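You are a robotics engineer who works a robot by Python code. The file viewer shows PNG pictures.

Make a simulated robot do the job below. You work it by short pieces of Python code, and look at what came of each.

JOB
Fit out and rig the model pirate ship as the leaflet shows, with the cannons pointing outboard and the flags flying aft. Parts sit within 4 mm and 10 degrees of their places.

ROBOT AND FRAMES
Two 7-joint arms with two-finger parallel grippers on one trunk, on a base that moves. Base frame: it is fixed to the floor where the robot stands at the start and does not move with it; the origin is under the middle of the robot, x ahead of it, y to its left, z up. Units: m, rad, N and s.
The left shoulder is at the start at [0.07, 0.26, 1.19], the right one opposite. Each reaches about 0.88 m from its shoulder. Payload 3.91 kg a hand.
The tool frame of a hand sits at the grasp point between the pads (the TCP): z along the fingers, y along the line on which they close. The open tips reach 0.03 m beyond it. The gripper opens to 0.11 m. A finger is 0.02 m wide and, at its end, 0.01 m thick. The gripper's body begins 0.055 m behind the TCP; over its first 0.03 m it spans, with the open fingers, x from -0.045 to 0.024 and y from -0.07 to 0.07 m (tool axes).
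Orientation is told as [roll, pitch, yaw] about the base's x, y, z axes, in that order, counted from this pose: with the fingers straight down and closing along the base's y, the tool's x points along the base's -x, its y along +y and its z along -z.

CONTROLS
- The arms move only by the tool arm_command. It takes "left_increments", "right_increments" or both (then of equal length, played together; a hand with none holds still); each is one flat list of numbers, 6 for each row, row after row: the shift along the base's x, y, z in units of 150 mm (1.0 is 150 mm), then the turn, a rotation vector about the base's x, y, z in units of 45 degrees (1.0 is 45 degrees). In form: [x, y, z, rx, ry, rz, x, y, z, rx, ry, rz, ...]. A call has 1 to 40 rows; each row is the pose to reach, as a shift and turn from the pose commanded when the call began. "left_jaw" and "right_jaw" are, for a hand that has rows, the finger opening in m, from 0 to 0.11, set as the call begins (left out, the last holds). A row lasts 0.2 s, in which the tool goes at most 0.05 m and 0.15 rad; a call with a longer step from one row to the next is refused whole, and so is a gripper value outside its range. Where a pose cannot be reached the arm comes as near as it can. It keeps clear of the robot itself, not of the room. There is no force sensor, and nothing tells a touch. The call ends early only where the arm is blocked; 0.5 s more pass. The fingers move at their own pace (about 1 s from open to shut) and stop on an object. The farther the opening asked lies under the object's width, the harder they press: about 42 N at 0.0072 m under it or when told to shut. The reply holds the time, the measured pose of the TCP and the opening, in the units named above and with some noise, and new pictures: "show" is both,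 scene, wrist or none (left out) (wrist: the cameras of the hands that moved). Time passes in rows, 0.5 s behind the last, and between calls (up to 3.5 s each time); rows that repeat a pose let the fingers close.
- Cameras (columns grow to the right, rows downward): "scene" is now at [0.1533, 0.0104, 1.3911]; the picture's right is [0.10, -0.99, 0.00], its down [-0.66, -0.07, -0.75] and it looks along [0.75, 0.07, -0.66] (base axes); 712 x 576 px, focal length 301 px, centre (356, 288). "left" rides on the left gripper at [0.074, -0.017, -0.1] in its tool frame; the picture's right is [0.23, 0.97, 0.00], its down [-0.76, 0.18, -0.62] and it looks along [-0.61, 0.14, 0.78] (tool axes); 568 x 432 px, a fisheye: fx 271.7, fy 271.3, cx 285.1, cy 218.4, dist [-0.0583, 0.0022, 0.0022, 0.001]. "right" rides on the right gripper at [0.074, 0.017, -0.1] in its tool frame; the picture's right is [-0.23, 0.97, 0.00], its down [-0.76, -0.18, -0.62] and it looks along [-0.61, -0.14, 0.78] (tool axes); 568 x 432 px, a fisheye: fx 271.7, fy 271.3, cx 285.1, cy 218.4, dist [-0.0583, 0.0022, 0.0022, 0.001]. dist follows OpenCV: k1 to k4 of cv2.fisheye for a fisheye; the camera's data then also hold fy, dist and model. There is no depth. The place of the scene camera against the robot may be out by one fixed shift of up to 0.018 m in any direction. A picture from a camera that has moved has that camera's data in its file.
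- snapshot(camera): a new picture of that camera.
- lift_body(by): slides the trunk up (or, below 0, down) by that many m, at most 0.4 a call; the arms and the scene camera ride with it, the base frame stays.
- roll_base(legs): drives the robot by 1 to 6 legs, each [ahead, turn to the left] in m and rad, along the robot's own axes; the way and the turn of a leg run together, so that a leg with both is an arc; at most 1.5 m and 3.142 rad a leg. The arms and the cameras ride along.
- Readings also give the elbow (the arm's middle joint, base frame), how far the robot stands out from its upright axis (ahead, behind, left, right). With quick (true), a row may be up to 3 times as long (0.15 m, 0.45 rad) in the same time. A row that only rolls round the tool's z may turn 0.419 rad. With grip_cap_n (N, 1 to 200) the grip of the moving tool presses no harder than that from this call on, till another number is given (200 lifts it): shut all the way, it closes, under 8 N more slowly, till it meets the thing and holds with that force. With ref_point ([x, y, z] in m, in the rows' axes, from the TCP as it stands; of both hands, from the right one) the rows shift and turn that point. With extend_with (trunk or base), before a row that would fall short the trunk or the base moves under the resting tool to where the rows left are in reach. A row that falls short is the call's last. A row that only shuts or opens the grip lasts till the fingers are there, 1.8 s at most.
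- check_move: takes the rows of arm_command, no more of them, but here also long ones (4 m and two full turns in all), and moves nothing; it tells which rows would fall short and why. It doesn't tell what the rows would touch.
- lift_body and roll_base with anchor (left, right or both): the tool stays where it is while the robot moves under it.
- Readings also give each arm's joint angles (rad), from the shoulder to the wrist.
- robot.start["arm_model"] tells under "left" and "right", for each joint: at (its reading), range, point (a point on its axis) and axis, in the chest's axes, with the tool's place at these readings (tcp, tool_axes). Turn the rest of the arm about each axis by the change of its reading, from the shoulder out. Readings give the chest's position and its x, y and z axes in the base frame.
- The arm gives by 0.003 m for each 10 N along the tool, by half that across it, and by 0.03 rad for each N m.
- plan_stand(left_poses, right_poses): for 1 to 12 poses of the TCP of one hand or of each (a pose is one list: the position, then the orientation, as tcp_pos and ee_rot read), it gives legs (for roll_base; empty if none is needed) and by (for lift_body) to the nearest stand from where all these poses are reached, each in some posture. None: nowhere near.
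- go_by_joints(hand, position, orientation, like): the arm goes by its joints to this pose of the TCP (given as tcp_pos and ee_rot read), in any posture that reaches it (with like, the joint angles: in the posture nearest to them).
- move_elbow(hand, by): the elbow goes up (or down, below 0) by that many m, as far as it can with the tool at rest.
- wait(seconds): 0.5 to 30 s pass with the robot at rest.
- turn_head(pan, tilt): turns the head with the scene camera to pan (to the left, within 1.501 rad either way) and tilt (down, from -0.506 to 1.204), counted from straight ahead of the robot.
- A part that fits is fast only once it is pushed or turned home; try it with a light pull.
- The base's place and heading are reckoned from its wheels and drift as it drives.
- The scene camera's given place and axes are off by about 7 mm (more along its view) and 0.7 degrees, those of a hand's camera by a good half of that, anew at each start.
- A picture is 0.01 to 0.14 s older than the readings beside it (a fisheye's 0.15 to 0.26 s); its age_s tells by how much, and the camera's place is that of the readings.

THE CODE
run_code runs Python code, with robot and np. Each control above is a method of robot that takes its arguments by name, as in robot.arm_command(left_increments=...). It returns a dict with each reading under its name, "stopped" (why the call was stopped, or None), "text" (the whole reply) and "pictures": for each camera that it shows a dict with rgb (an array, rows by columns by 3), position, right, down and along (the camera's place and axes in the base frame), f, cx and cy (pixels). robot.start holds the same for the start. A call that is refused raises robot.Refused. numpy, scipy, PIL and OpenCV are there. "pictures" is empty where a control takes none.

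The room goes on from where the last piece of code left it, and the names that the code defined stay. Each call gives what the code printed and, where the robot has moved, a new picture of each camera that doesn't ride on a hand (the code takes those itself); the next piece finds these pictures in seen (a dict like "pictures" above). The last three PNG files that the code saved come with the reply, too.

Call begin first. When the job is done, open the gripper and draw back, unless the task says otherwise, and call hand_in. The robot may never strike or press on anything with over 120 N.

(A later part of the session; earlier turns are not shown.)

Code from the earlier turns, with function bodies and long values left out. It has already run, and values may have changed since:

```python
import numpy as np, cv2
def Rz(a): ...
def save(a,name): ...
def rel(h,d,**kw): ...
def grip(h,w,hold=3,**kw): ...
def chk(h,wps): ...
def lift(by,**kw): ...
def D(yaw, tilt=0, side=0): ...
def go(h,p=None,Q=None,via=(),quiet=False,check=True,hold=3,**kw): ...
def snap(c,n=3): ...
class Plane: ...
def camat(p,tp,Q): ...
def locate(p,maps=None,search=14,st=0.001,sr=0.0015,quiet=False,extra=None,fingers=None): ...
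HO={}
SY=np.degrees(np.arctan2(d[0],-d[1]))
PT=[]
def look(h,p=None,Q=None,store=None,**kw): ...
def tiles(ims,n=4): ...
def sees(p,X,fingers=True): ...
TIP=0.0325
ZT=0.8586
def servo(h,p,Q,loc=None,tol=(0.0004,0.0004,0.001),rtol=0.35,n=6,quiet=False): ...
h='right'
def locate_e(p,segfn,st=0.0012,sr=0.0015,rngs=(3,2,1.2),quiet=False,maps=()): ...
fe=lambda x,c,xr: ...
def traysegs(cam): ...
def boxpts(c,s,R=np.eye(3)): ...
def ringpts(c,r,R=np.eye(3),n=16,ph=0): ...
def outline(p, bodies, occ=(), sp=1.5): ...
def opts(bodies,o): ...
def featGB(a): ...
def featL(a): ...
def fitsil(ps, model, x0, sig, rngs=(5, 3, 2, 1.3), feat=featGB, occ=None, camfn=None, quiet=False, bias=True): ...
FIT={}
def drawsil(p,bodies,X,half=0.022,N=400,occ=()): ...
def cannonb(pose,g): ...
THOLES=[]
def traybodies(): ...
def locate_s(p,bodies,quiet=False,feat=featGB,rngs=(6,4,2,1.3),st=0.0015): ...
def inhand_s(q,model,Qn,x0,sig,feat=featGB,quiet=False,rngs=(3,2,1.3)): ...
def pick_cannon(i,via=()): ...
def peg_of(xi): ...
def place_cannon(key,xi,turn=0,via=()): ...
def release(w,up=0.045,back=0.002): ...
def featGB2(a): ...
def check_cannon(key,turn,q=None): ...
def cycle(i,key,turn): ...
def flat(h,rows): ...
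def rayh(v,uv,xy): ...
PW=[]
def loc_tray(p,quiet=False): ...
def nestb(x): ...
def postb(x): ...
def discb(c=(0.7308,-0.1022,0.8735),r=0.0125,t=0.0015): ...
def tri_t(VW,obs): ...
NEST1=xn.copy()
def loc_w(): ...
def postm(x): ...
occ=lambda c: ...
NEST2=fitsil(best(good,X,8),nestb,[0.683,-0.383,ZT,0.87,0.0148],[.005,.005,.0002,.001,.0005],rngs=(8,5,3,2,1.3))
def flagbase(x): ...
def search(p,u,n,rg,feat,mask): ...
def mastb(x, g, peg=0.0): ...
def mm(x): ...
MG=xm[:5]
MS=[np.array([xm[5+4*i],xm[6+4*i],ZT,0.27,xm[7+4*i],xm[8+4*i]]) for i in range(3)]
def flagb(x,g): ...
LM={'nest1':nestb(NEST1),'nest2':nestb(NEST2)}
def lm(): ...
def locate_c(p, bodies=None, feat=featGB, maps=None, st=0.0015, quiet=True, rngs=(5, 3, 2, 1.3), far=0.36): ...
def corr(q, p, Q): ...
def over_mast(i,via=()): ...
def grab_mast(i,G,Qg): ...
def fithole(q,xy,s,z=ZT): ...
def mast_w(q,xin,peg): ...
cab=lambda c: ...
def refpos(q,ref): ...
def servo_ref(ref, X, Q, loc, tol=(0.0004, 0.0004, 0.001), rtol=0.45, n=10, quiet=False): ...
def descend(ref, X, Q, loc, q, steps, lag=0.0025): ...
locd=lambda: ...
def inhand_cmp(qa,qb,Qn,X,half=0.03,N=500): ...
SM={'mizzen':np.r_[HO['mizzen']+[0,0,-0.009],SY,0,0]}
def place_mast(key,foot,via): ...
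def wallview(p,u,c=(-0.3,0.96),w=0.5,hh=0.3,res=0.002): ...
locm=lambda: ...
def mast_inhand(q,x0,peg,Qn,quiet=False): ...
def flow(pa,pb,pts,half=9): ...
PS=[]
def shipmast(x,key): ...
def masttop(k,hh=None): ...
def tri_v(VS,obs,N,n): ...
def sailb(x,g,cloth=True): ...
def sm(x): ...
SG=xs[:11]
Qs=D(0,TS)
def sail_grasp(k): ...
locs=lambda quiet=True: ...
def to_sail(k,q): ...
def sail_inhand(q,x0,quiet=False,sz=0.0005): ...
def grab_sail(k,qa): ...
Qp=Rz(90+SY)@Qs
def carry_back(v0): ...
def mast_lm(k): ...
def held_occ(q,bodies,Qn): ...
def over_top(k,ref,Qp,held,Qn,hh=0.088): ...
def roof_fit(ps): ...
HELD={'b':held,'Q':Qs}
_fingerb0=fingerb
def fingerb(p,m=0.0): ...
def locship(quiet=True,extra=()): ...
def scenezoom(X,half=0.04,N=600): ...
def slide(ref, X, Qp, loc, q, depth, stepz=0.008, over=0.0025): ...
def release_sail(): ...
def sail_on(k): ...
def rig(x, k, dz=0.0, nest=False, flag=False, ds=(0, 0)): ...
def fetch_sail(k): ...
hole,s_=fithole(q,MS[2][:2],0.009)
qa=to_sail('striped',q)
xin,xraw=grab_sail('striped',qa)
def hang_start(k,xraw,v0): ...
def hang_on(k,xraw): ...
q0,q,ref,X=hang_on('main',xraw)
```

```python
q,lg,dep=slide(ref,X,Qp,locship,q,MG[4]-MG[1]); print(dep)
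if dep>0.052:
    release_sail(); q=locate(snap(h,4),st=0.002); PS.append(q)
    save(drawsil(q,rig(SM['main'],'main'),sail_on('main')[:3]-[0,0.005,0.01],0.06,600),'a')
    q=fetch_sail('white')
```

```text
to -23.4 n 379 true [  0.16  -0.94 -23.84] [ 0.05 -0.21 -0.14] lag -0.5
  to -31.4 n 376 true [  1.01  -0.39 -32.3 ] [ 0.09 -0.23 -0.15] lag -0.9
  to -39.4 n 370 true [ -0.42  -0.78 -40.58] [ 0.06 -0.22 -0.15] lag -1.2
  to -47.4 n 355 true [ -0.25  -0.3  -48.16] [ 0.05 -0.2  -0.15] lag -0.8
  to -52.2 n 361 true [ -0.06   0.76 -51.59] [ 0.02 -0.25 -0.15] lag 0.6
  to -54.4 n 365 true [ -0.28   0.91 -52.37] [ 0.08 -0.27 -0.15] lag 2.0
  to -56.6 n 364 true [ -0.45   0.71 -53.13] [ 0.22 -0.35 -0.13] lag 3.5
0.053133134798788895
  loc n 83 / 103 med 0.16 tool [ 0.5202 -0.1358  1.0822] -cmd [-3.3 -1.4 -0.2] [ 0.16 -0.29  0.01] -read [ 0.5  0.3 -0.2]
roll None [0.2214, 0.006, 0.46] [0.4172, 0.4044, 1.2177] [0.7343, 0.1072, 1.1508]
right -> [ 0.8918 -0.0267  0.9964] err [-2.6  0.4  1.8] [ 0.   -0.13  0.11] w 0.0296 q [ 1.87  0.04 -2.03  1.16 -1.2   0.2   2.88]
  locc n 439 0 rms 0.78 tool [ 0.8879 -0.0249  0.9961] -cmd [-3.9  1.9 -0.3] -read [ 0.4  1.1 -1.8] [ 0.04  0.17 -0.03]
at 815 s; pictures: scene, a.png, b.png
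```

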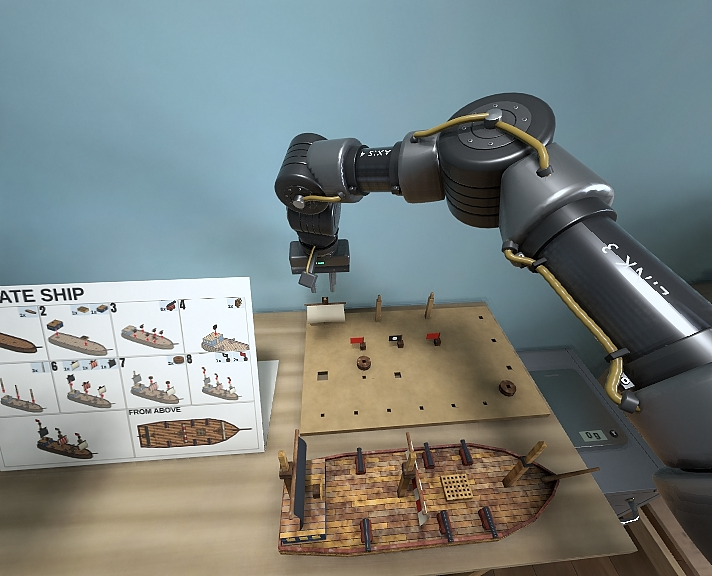

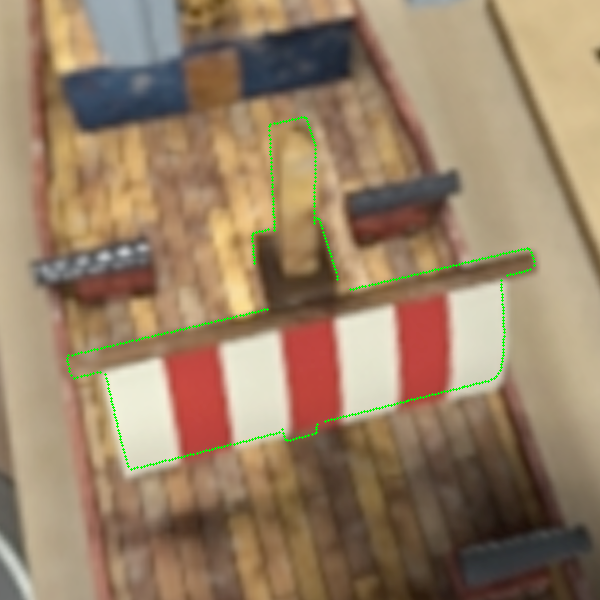

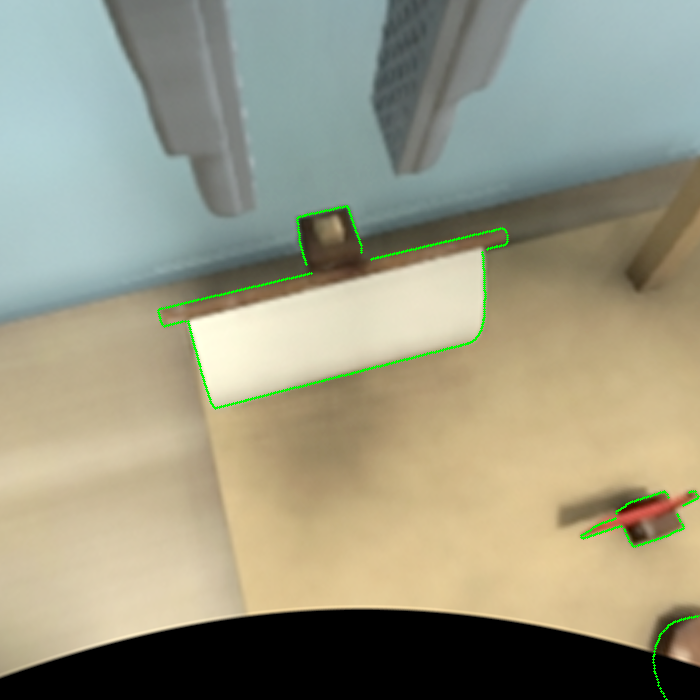

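```python
qa=to_sail('white',q)
xin,xraw=grab_sail('white',qa)
```

```text
servo 0 n 481 [ 0.22  0.3  -0.27] [-0.02 -0.13  0.29]
  servo 0 n 459 [ 0.67 -1.27  0.24] [ 0.05 -0.07  0.18]
  servo 1 n 463 [ 0.15  0.19 -0.15] [ 0.08  0.22 -0.14]
before [  2.6984  -0.2373 -24.3244  -0.5108  -0.0804  -0.2158]
  sil n 287 rms 0.65 [ 0.0025 -0.0003 -0.0242  0.2214  0.1348 -0.9629 -0.    ] sd [  0.1    0.05   0.11 114.59 134.36  79.76   0.1 ]
right at [ 0.8947 -0.0276  0.9634] err mm [-0.4 -0.2  0.6] rot deg [-0.17  0.1   0.06] w 0.0134 t 821.9
  sil n 254 rms 0.56 [ 0.002   0.0001 -0.024   0.7803  0.8172  0.4756  0.    ] sd [  0.11   0.09   0.13 157.91 201.11  75.89   0.1 ]
  sil n 254 rms 0.71 [ 0.0023  0.0002 -0.0244  0.5203  0.5356  1.1125 -0.    ] sd [  0.11   0.09   0.13 157.46 197.51  86.03   0.1 ]
at 826 s; pictures: scene, a.png, right.png
```

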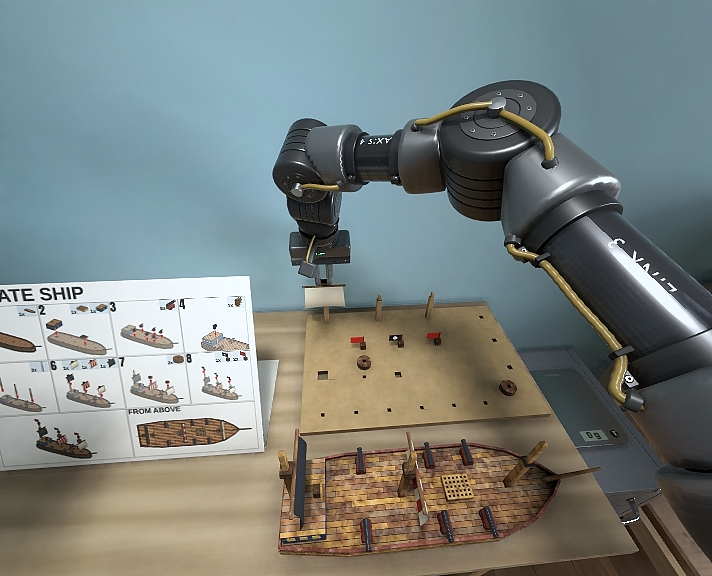

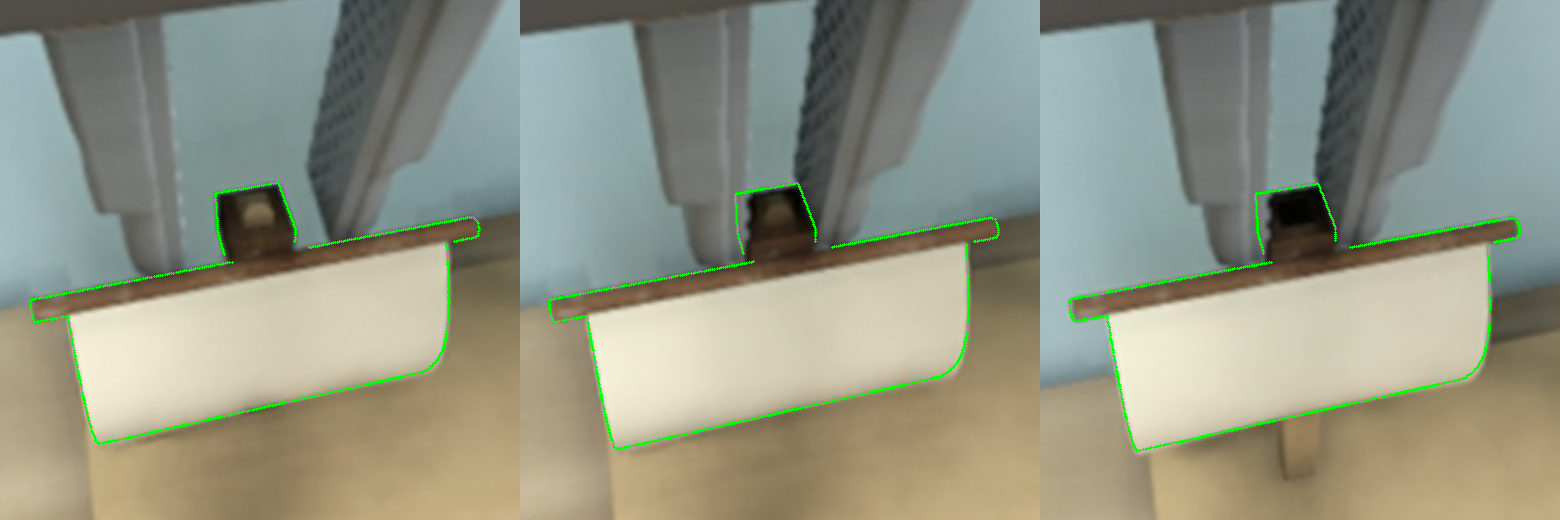

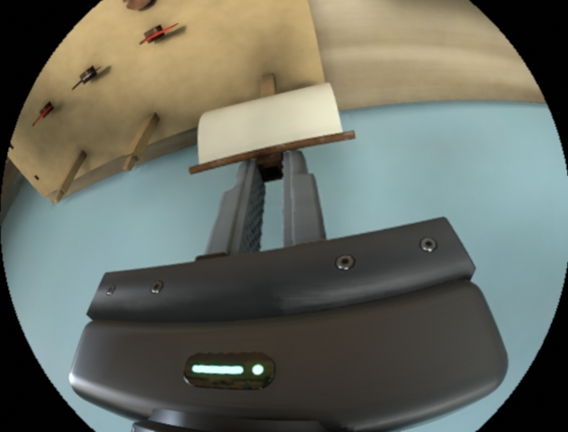

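```python
k='fore'; held=sailb(xraw,SG); HELD['b']=held; ref=Qs.T@np.array([xraw[0]+0.0003,0.0001,xraw[2]-0.0003-0.012]); X=masttop(k)
rel(h,(-0.02,0,0.02),quiet=True)
carry_back(-0.18); lift(0.08)
go(h,X-Qp@ref+[0,0,0.088],Qp,via=[((0.58,X[1],1.18),None)])
q=locate(snap(h,3),search=24,st=0.005); go(h,*corr(q,X-Qp@ref+[0,0,0.088],Qp),quiet=True); q=locship(False)
save(drawsil(q,shipmast(SM[k],k),X-[0,0,0.03],0.045,600),'b'); save(q,'right')
chk(h,[(X-Qp@ref-[0,0,0.06],Qp)])
```

```text
roll None [0.1093, -0.0475, 0.46] [0.2983, 0.3441, 1.2212] [0.6621, -0.0204, 1.1722]
lift None [0.1107, -0.047, 1.2757] [0.3037, 0.3477, 1.2984] [0.6653, -0.0176, 1.2499]
right -> [ 0.5217 -0.2965  1.1456] err [-0.8  1.6  0.6] [0.01 0.06 0.06] w 0.0134 q [ 2.28  1.03 -1.98  2.4  -1.18  0.4   1.6 ]
  loc n 67 / 73 med 0.11 tool [ 0.5204 -0.2945  1.1458] -cmd [-1.3  1.9  0.2] [0.08 0.06 0.14] -read [-0.   0.3  0.5]
  locc n 61 68 rms 0.41 tool [ 0.5218 -0.2962  1.1454] -cmd [-1.2  2.3  0. ] -read [ 0.4  1.6 -0.5] [ 0.  0. -0.]
every row is in reach
at 838 s; pictures: scene, b.png, right.png
```

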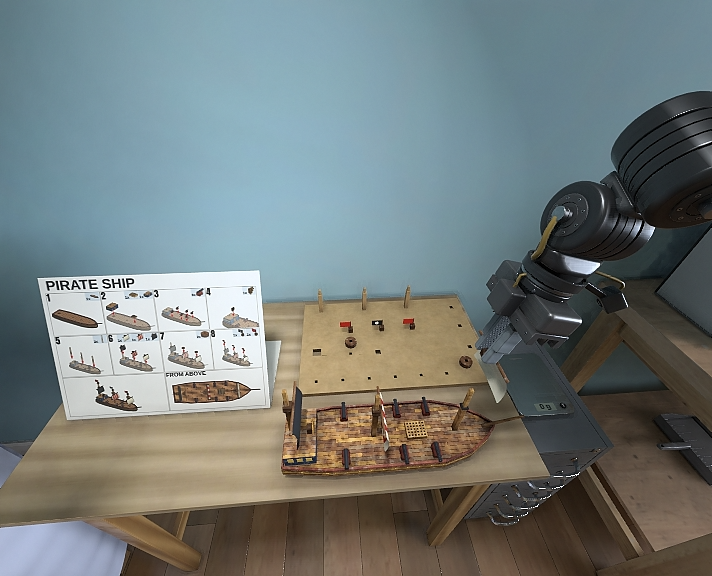

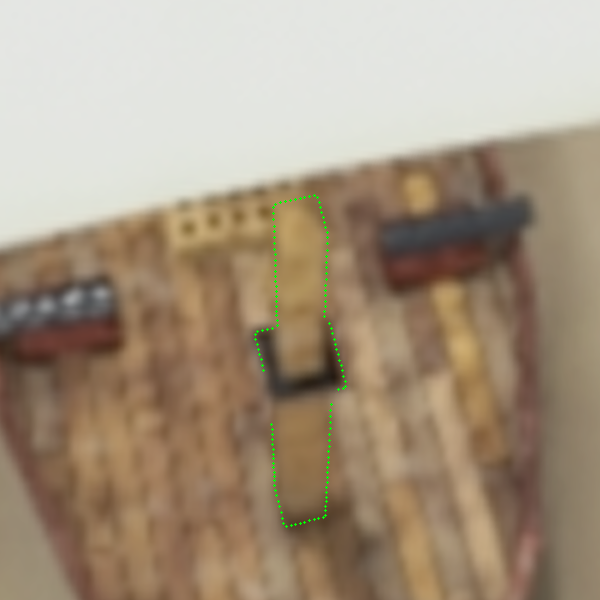

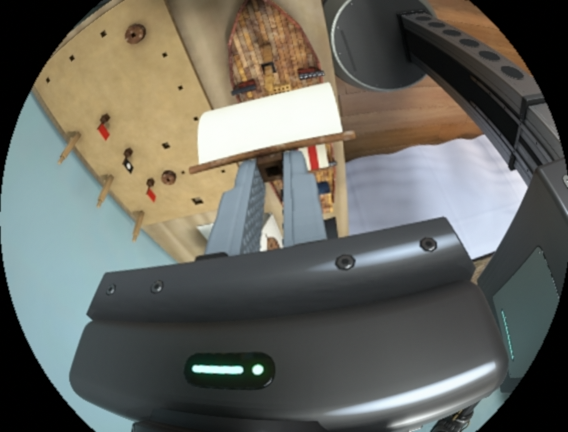

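```python
q0,q,ref,X=hang_on('fore',xraw)
```

```text
servo 0 n 197 [0.41 0.27 3.19] [-0.06 -0.19 -0.09]
  servo 1 n 195 [ 0.75 -1.31  0.91] [-0.02 -0.12 -0.11]
  servo 2 n 197 [ 0.82 -1.29 -0.22] [-0.   -0.14 -0.11]
  servo 3 n 196 [-0.39  0.41 -0.34] [-0.03 -0.14 -0.1 ]
  down 6.0 n 214 true [-0.4   0.28 -2.59] [-0.09 -0.12 -0.11] lag -0.3
  down 9.0 n 215 true [-0.27  0.16 -4.13] [-0.03 -0.13 -0.1 ] lag 1.2
  down 12.0 n 233 true [-0.71  0.24 -7.67] [-0.09 -0.12 -0.06] lag 0.7
  down 16.0 n 225 true [ -1.04  -0.21 -11.4 ] [-0.03 -0.1  -0.08] lag 0.9
  down 21.0 n 234 true [ -0.43   0.   -16.18] [-0.05 -0.08 -0.08] lag 1.2
at 850 s; pictures: scene, a.png
```

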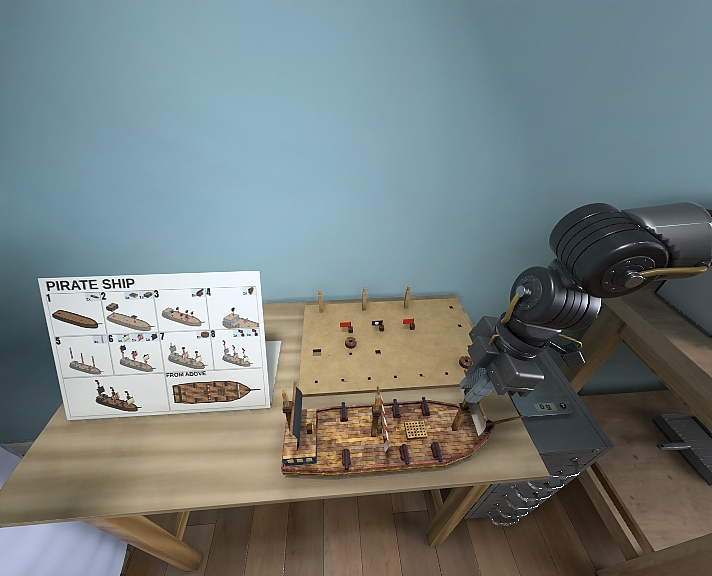

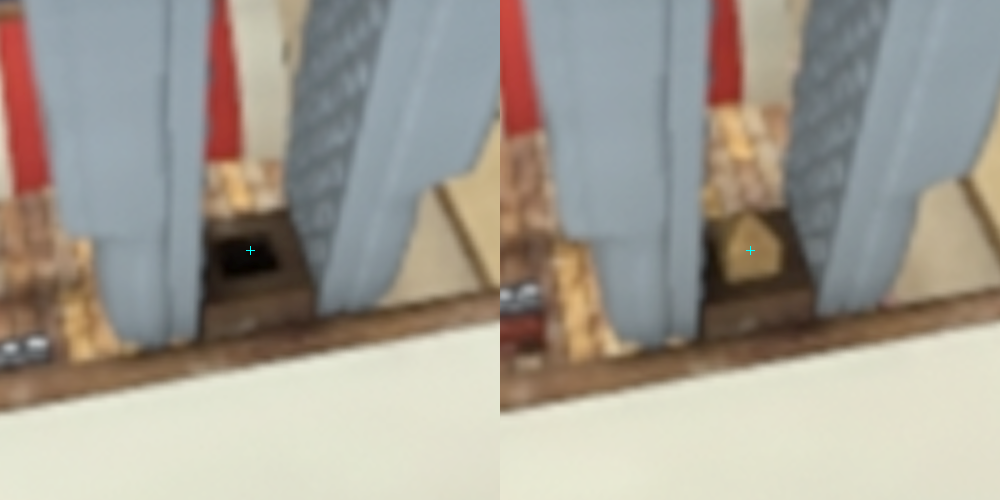

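```python
q,lg,dep=slide(ref,X,Qp,locship,q,MG[4]-MG[1]); print(dep)
assert dep>0.052
release_sail(); PS2=[locate(snap(h,4),st=0.002)]
for p,Q in [((0.59,-0.30,1.085),D(170,25)),((0.60,-0.20,1.09),D(180,20)),((0.59,-0.13,1.09),D(185,25)),((0.55,-0.17,1.1),D(110,15))]:
    try: look(h,p,Q,PS2,jaw=0.07)
    except RuntimeError as e: print(e)
RG={}
def fitrig(k,ps,x0=None):
    x0=np.r_[SM[k][:3],SY,SM[k][4:6],0.0008,0,0] if x0 is None else x0
    ps=[p for p in ps if sees(p,masttop(k),False)]; best_=None
    for l0 in (0,1.1):
        x0[4]=l0; x=fitsil(ps,lambda x:rig(x[:6],k,x[6],ds=x[7:9]),x0,[2e-4,2e-4,1e-5,1.5,1,1,.002,1.5,1.5],rngs=(3,2,1.3),feat=None,occ=fingerb,bias=False)
        if best_ is None or FIT['rms']<best_[0]: best_=(FIT['rms'],x)
    x=best_[1]; SM[k]=x[:6]; RG[k]=x; print(k,'top off socket',(masttop(k)-HO[k])*1e3)
    return [drawsil(p,rig(x[:6],k,x[6],ds=x[7:9]),sail_on(k)[:3]-[0,0.005,0.0],0.055,400) for p in (ps+ps)[:4]]
save(tiles(fitrig('main',PS2[1:])+fitrig('fore',PS2)),'a')
```

```text
to -24.2 n 249 true [ -0.21  -0.92 -23.58] [-0.02 -0.13 -0.09] lag 0.6
  to -32.2 n 244 true [ -0.55   0.17 -32.26] [-0.06 -0.1  -0.09] lag -0.1
  to -40.2 n 243 true [  0.35   1.51 -39.94] [-0.13 -0.12 -0.07] lag 0.2
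  to -48.2 n 236 true [ -0.15  -0.93 -48.43] [-0.07 -0.09 -0.1 ] lag -0.3
  to -52.2 n 236 true [  0.18   0.28 -52.06] [-0.08 -0.08 -0.08] lag 0.2
  to -54.4 n 237 true [ -0.45   0.05 -52.36] [-0.03 -0.21 -0.09] lag 2.1
  to -56.6 n 234 true [  0.37   0.49 -52.72] [ 0.01 -0.17 -0.08] lag 3.9
0.05272137243084485
  loc n 87 / 99 med 0.15 tool [ 0.5215 -0.2956  1.082 ] -cmd [-0.9  0.2 -0.8] [ 0.12 -0.04  0.24] -read [ 1.1  1.4 -0.5]
  loc n 127 / 143 med 0.13 tool [ 0.5898 -0.2983  1.0837] -cmd [-0.2  1.7 -1.3] [0.18 0.16 0.12] -read [ 1.3  0.9 -1.1]
  loc n 184 / 208 med 0.13 tool [ 0.5986 -0.1982  1.0898] -cmd [-1.4  1.8 -0.2] [-0.01  0.31 -0.1 ] -read [ 1.5  2.4 -0.7]
  loc n 213 / 243 med 0.15 tool [ 0.5877 -0.1288  1.0884] -cmd [-2.3  1.2 -1.6] [-0.03  0.15  0.01] -read [ 0.9  3.2 -1. ]
  loc n 102 / 119 med 0.21 tool [ 0.5491 -0.1692  1.0994] -cmd [-0.9  0.8 -0.6] [ 0.02  0.03 -0.11] -read [0.2 2.5 0.2]
  sil n 815 rms 0.96 [ 0.5207 -0.1339  0.8746  0.5091  0.8885 -0.176   0.0008 -0.8203  0.2058  0.    ] sd [  0.12   0.08   0.01  68.07  46.88  66.17   0.09  83.84 137.56   0.1 ]
  sil n 817 rms 0.96 [ 0.5207 -0.1339  0.8746  0.4928  0.8872 -0.187   0.0008 -0.8244  0.2373  0.    ] sd [  0.12   0.08   0.01  68.44  47.6   66.47   0.09  84.16 138.41   0.1 ]
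main top off socket [ -0.4465  -2.4456 138.4582]
  sil n 838 rms 0.90 [ 0.5217 -0.2935  0.8748  0.1927  0.6079 -0.1354 -0.0001 -1.0144 -0.8466  0.    ] sd [  0.11   0.08   0.01  65.11  46.88  60.47   0.1   77.85 132.47   0.1 ]
  sil n 838 rms 0.94 [ 0.5217 -0.2935  0.8748  0.1484  0.7107 -0.1954 -0.0008 -0.7281 -1.2894  0.    ] sd [  0.11   0.08   0.01  69.39  45.87  58.02   0.1   77.4  138.88   0.1 ]
fore top off socket [ -0.1552  -1.6434 138.6538]
at 874 s; pictures: scene, a.png
```

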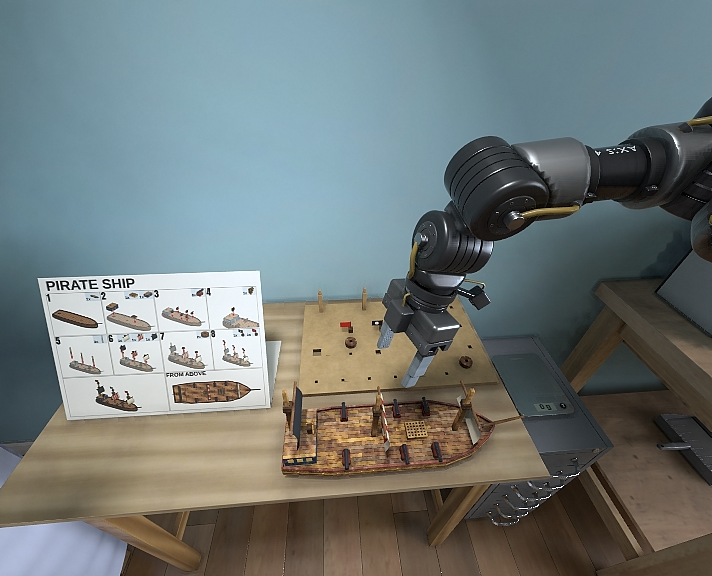

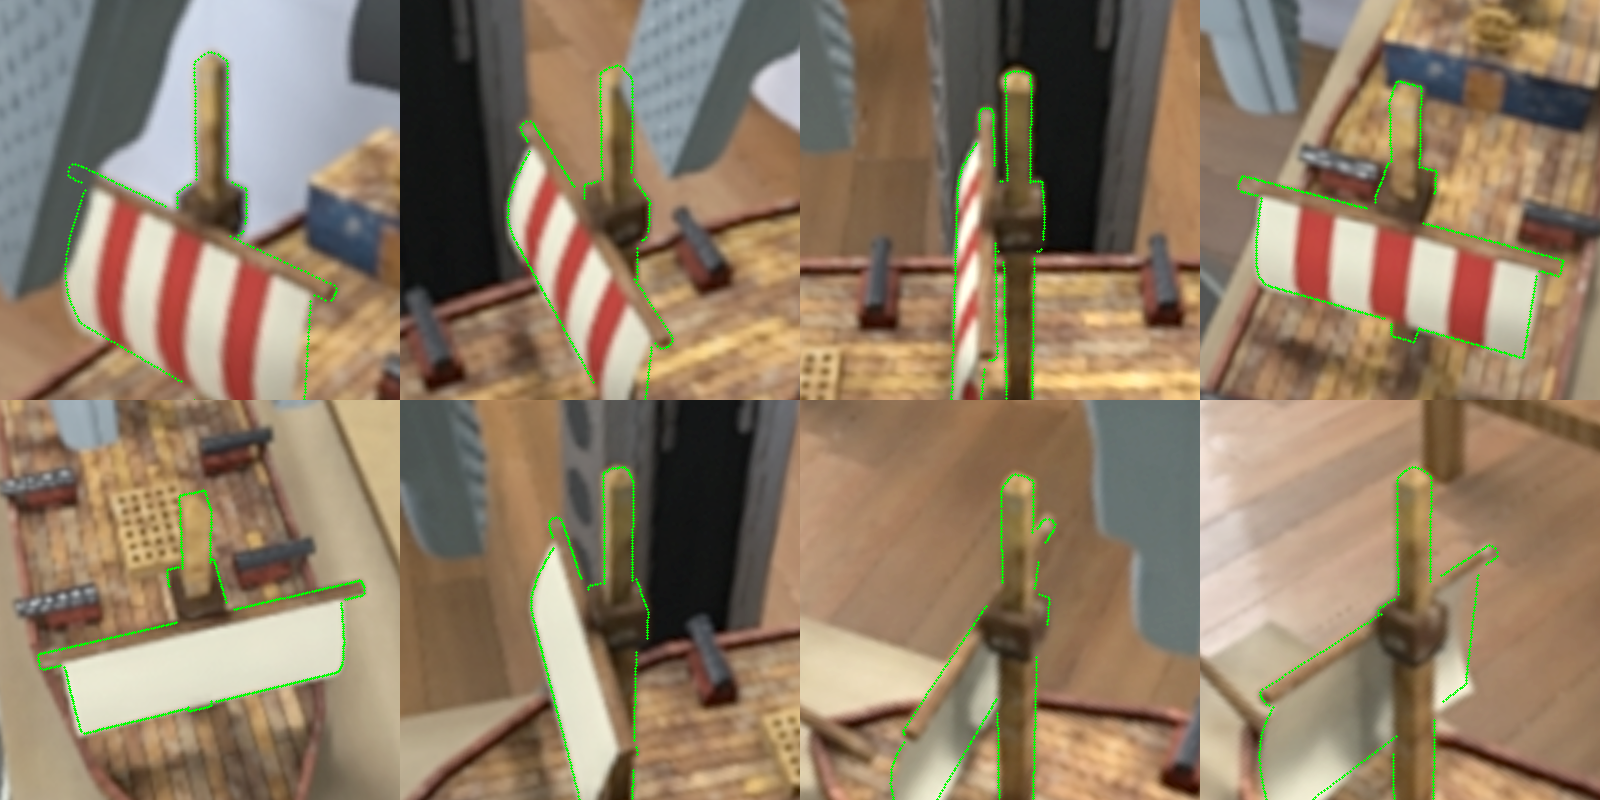

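```python
PN=[]
def locT(quiet=True,feat=featGB): return locate_c(snap(h,3),quiet=quiet,feat=feat)
Qg=D(90.3)
go(h,(NEST2[0],NEST2[1]+0.04,0.925),Qg,via=[((0.64,-0.25,1.1),Qg),((0.68,-0.33,1.0),None)],jaw=0.05,quiet=True); PN.append(locT(False))
go(h,(NEST2[0],NEST2[1],0.915),Qg,quiet=True); PN.append(locT(False))
def topv(p,c,z): return Plane(c[0],c[1],z,0.044,0.044,0.00008).view(p)[0]
ims=[topv(PN[0],NEST2,NEST2[3]),topv(PW[1],NEST1,NEST1[3]),topv(PW[2],NEST1,NEST1[3])]
save(np.hstack([(255*np.clip(i/255*1.8,0,1)).astype(np.uint8) for i in ims]),'a')
```

```text
locc n 194 33 rms 0.52 tool [ 0.6862 -0.3393  0.9243] -cmd [-1.4  2.4 -0.7] -read [0.2 3.9 0.3] [ 0.02 -0.13  0.08]
  locc n 196 5 rms 0.54 tool [ 0.687  -0.3796  0.9155] -cmd [-0.5  2.1  0.5] -read [ 0.9  2.7 -0.2] [ 0.03 -0.17  0.01]
at 879 s; pictures: scene, a.png
```

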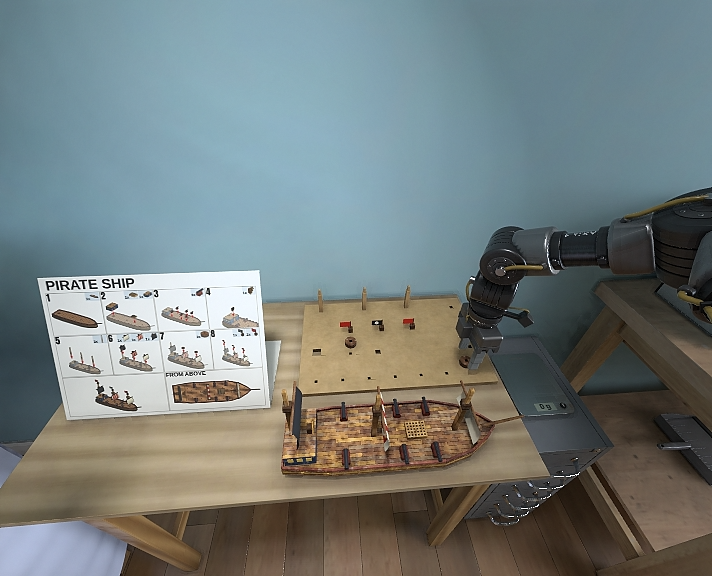

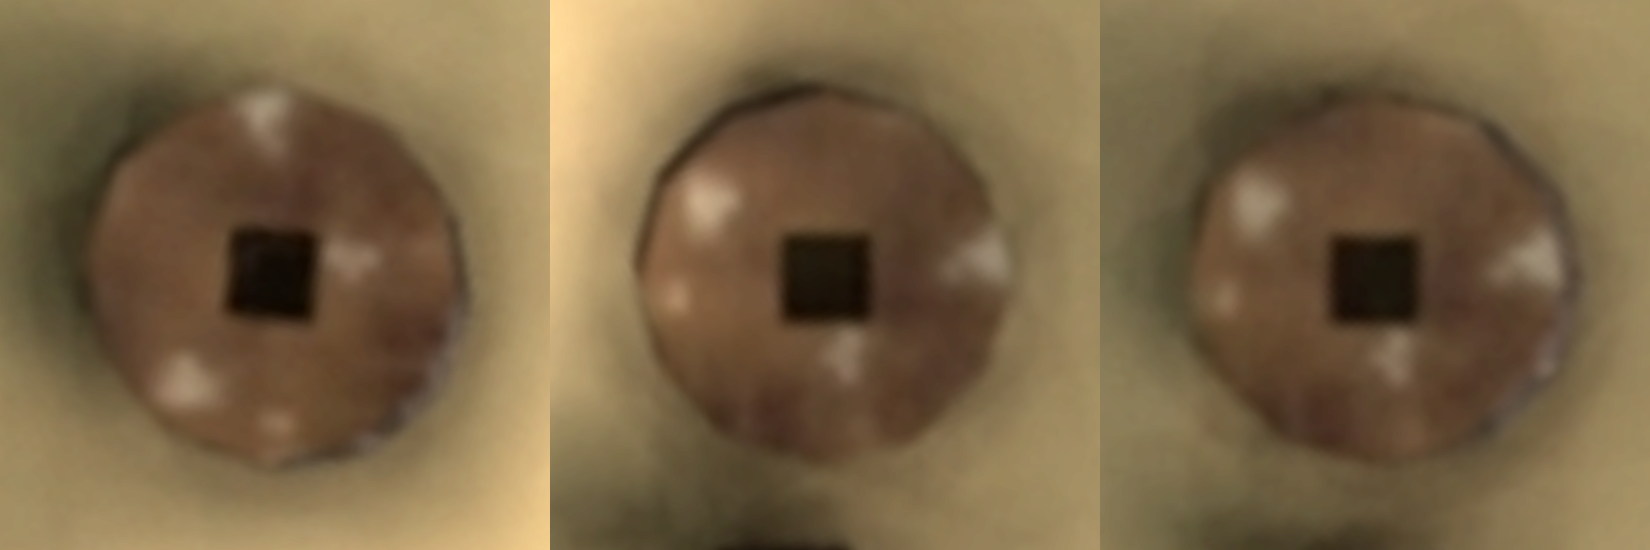

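```python
NH=0.0112
def holeb(x,s=0.0071): return [boxpts(x[:3],(s,s,1e-5),Rz(x[3]))]
def nest12(x): return [np.vstack([ringpts(np.array(x[:3])-[0,0,dz],0.0152,Rz(x[3]),12) for dz in (0,NH)])]
def featR(a): return a[...,0].astype(np.float32)*0.8
def fit_nesthole(ps,x0,sig=(.001,.001,1e-5,5),occ=_fingerb0):
    return fitsil(ps,holeb,x0,sig,rngs=(2.5,1.5,1.3),feat=featR,occ=occ)
N2=fit_nesthole(PN,[NEST2[0],NEST2[1],ZT+NH,-3]); N1=fit_nesthole([PW[1],PW[2],PT[14]],[NEST1[0],NEST1[1],ZT+NH,0])
def pick_nest(N,key,q,dyaw=15):
    LM[key]=nest12(N); yaw=90+N[3]+dyaw; Qg=D(yaw); G=np.array([N[0],N[1],ZT+0.002+TIP]); Qn=D(90+dyaw)
    go(h,*corr(q,G+[0,0,0.018],Qg),quiet=True,jaw=0.046); q=locT()
    go(h,*corr(q,G+[0,0,0.004],Qg),step=0.006,quiet=True)
    q=servo(h,G,Qg,loc=locT,tol=(0.0006,0.0006,0.0008),rtol=0.6)
    grip(h,0.0,hold=8,grip_cap_n=15); del LM[key]; qg=locT()
    tp,Q=qg['true']; Rr=Qn@Q.T; x0=np.r_[Rr@(N[:3]-tp),0]; print('at grasp',x0*1e3)
    x1=fit_nesthole([camat(qg,np.zeros(3),Qn)],x0,(.001,.001,1e-5,8))
    rel(h,(0,0,0.04),step=0.008,hold=3,quiet=True); q=snap(h,5); tq=camat(q,np.zeros(3),Qn)
    x2=fit_nesthole([tq],x1,(.001,.001,1e-5,8))
    A=drawsil(tq,holeb(x2),x2[:3],0.025,550); B=(255*np.clip(topv(tq,x2,x2[2])/255*2,0,1)).astype(np.uint8)
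    save(np.hstack([A,B]),'a'); return x2,Qn
xn_,Qn=pick_nest(N2,'nest2',PN[-1])
```

```text
sil n 62 rms 0.31 [ 0.6876 -0.3815  0.8698 -5.2271 -0.0514] sd [  0.05   0.05   0.01 926.16  52.95]
  sil n 86 rms 0.39 [ 0.7666 -0.1045  0.8698 -0.6811 -0.0428] sd [  0.04   0.05   0.01 885.47  47.41]
  servo 0 n 197 [ 0.34 -0.21  3.57] [ 0.21 -0.02 -0.08]
  servo 1 n 197 [0.02 0.44 0.18] [-0.47  0.1  -0.03]
right at [ 0.6891 -0.3847  0.8945] err mm [ 1.  -1.3  1.5] rot deg [-0.02  0.11 -0.03] w 0.0285 t 886.9
at grasp [ -0.3265   0.076  -23.482    0.    ]
  sil n 34 rms 0.25 [-0.0001  0.0005 -0.0235 -0.1589  0.0317] sd [   0.06    0.06    0.01 1289.13   74.86]
  sil n 31 rms 0.73 [-0.0004  0.0011 -0.0235  1.073  -0.7143] sd [   0.1     0.07    0.01 1566.54   98.72]
at 889 s; pictures: scene, a.png
```

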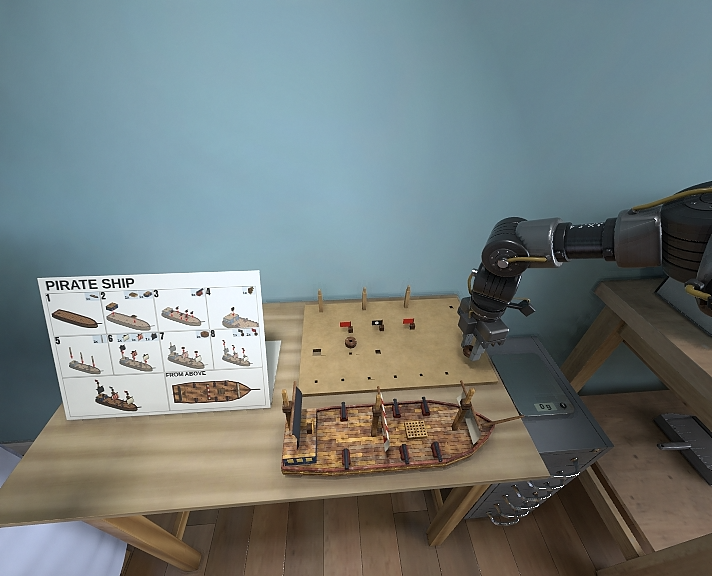

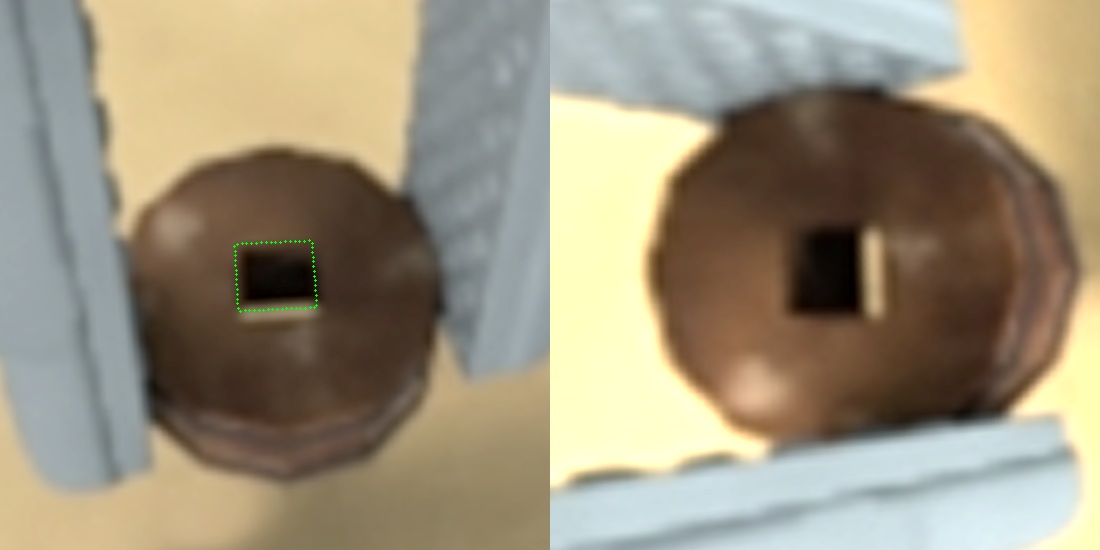

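```python
def nest_over(k,xin,Qn,via):
    ref=Qn.T@np.array([xin[0],xin[1],xin[2]-NH]); Qp=Rz(SY-xin[3])@Qn; HELD['b']=nest12(xin); HELD['Q']=Qn; X=masttop(k)
    go(h,X-Qp@ref+[0,0,0.06],Qp,via=via)
    q=locate(snap(h,3),search=20,st=0.004); go(h,*corr(q,X-Qp@ref+[0,0,0.055],Qp),quiet=True); q=locship(False)
    HELD['on']=True
    x=RG[k].copy(); x2=fitsil([q],lambda y:rig(np.r_[x[:4],y],k,x[6],ds=x[7:9]),x[4:6],[1,1],rngs=(2,1.3),feat=None,occ=fingerb,bias=False); HELD['on']=False
    print('lean was',x[4:6],'now',x2)
    save(drawsil(q,rig(x[:6],k,x[6],ds=x[7:9]),X-[0,0,0.04],0.05,700),'b'); return q,ref,Qp
q,ref,Qp=nest_over('fore',np.array([-0.00015,0.00035,-0.0235,0.0]),Qn,[((0.67,-0.37,1.1),None)])
```

```text
right -> [ 0.5215 -0.2954  1.1156] err [-0.1  1.1  2.3] [-0.25  0.05 -0.12] w 0.0285 q [ 2.22  0.8  -2.03  2.41 -1.26  0.32  1.47]
  loc n 30 / 41 med 0.21 tool [ 0.5215 -0.2929  1.1162] -cmd [-0.1  2.5  0.6] [-0.17  0.1  -0.03] -read [1.8 1.9 0.6]
  locc n 48 35 rms 0.59 tool [ 0.5205 -0.2956  1.1117] -cmd [-1.1  2.2  1.8] -read [0.9 1.8 1.5] [ 0.   -0.06  0.05]
  sil n 189 rms 0.74 [ 0.3644 -0.0497  0.    ] sd [33.97 34.13  0.1 ]
lean was [ 0.6079 -0.1354] now [ 0.3644 -0.0497]
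at 893 s; pictures: scene, b.png
```

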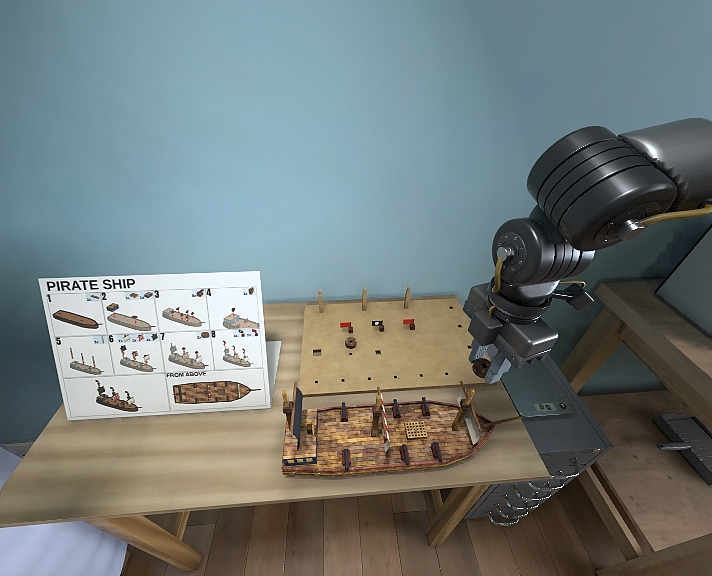

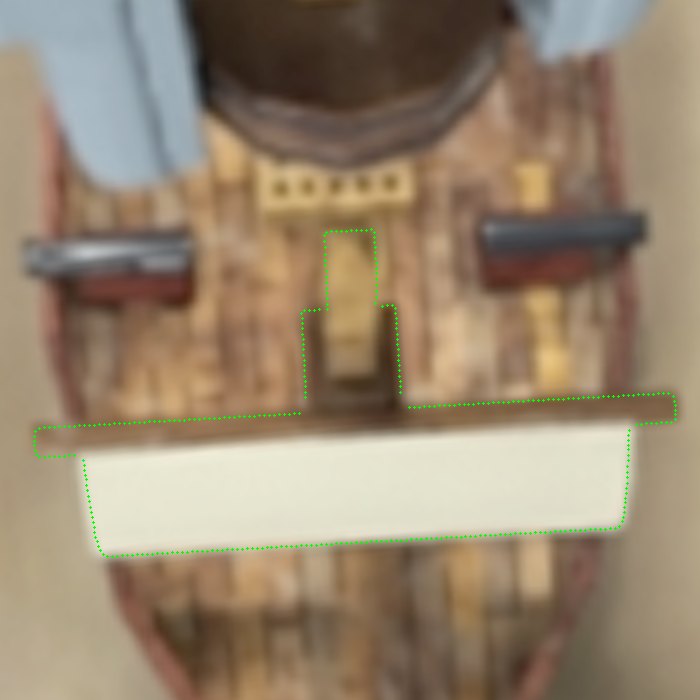

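```python
import inspect
X=masttop('fore')+[0,0.0004,0]
q=locship()
print('now',(refpos(q,ref)-X)*1e3)
go(h,*corr(q,X-Qp@ref+[0,0,0.008],Qp),step=0.015,quiet=True)
q0=servo_ref(ref,X+[0,0,0.004],Qp,locship,tol=(.0005,.0005,.001))
print((refpos(q0,ref)-X)*1e3)
x=RG['fore']
save(drawsil(q0,rig(x[:6],'fore',x[6],ds=x[7:9]),X-[0,0,0.02],0.05,700),'b')
save(q0['rgb'],'a')
```

```text
now [-1.0646 -0.4821 56.1088]
  servo 0 n 123 [-0.54 -1.27  4.03] [ 0.16 -0.05 -0.  ]
  servo 1 n 142 [-0.27  0.07 -1.28] [-0.27 -0.07  0.04]
  servo 2 n 139 [ 0.66 -0.56 -0.03] [-0.24 -0.05  0.03]
  servo 3 n 142 [ 0.68 -0.53 -0.11] [-0.23 -0.03  0.03]
  servo 4 n 142 [-0.12  0.68 -0.46] [-0.22 -0.08  0.06]
  servo 5 n 139 [-0.1   0.56 -0.29] [-0.21 -0.06  0.05]
[-0.1024  0.5627  3.7062]
at 899 s; pictures: scene, b.png, a.png
```

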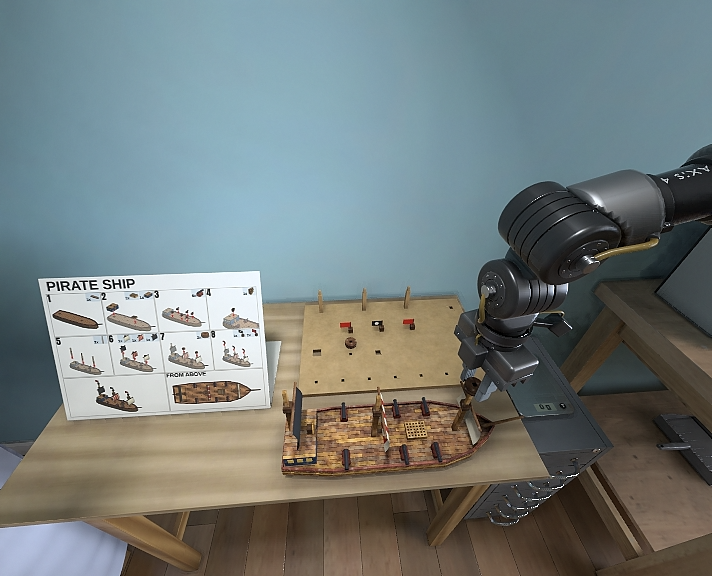

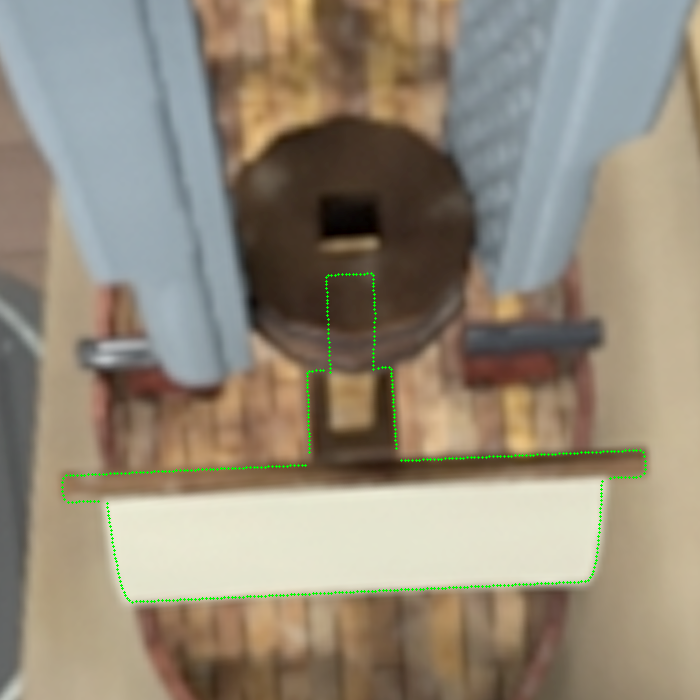

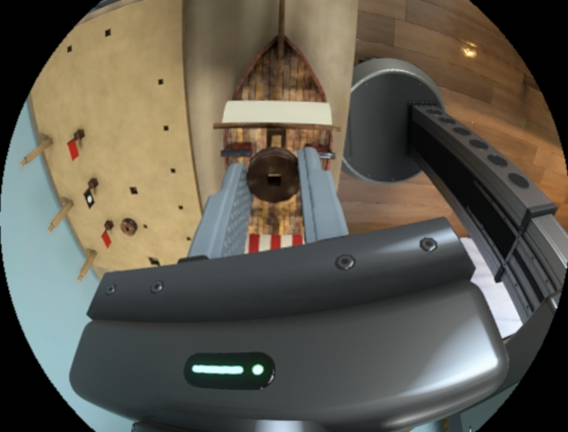

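```python
q,lg=descend(ref,X,Qp,locship,q0,[.006,.003,.003,.004,.005])
print(lg)
save(inhand_cmp(q0,q,Qn,(0,0,-0.0235)),'a')
x=RG['fore']
save(drawsil(q,rig(x[:6],'fore',x[6],ds=x[7:9]),X-[0,0,0.02],0.05,700),'b')
```

```text
down 6.0 n 171 true [ 0.41 -0.07 -1.86] [-0.31 -0.01  0.01] lag 0.4
  down 9.0 n 175 true [-0.64  0.82 -4.09] [-0.26 -0.06  0.04] lag 1.2
  down 12.0 n 187 true [ 0.69  0.97 -8.57] [-0.24 -0.12 -0.02] lag -0.3
  down 16.0 n 183 true [  0.93   0.95 -12.09] [-0.34 -0.07 -0.02] lag 0.2
  down 21.0 n 174 true [ -0.11   0.99 -17.39] [-0.26 -0.07  0.04] lag -0.1
-0.0001003604008515957
at 905 s; pictures: scene, a.png, b.png
```

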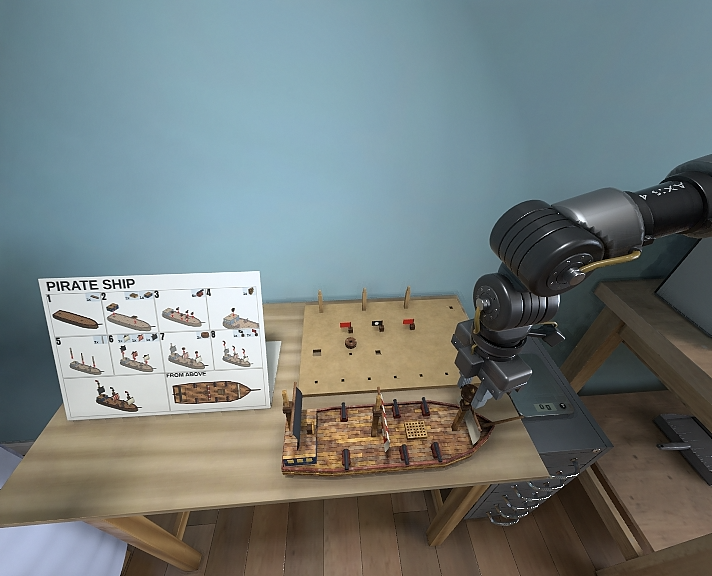

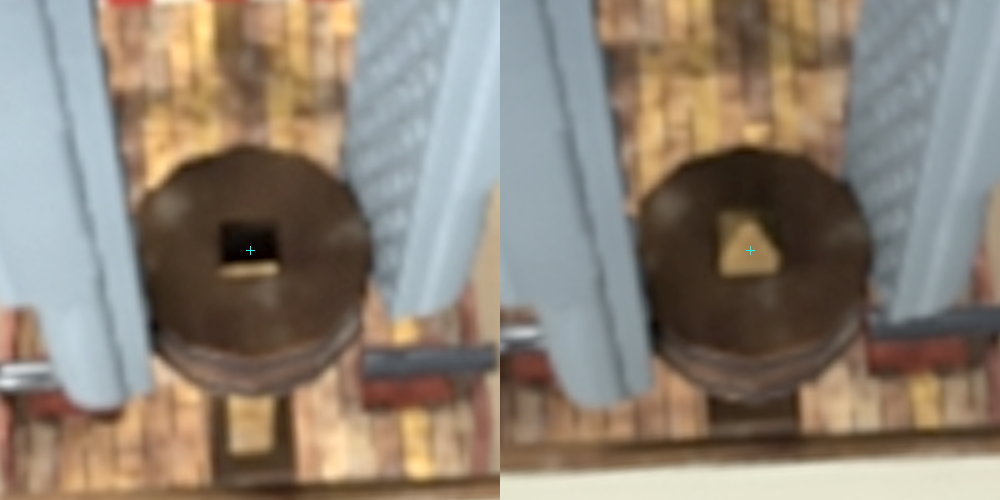

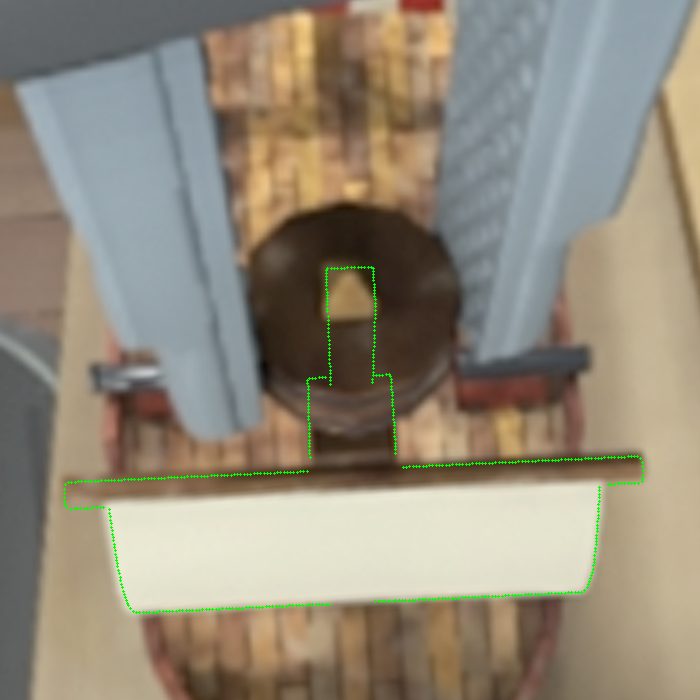

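```python
X2=np.r_[HO['fore'][:2]+[0,-0.0003],X[2]]
print((X2-X)*1e3)
q,lg,dep=slide(ref,X2,Qp,locship,q,0.0415)
print(lg,dep)
save(inhand_cmp(q0,q,Qn,(0,0,-0.0235)),'a')
save(drawsil(q,rig(x[:6],'fore',x[6],ds=x[7:9]),X-[0,0,0.03],0.05,700),'b')
```

```text
[0.1552 0.9434 0.    ]
  to -25.4 n 179 true [  0.92  -0.75 -25.42] [-0.26 -0.01  0.02] lag -0.0
  to -33.4 n 191 true [ -0.88   0.06 -33.77] [-0.28 -0.01  0.01] lag -0.4
  to -39.5 n 187 true [  0.46  -0.41 -38.89] [-0.26  0.    0.04] lag 0.6
  to -41.7 n 207 true [  0.18   0.01 -41.71] [-0.32 -0.08  0.03] lag -0.0
  to -43.9 n 205 true [ -0.77   0.72 -42.17] [-0.31 -0.1   0.03] lag 1.7
  to -46.1 n 201 true [  0.24   0.34 -42.88] [-0.25 -0.16  0.06] lag 3.2
0.0032216214685444333 0.042878378531455486
at 913 s; pictures: scene, a.png, b.png
```

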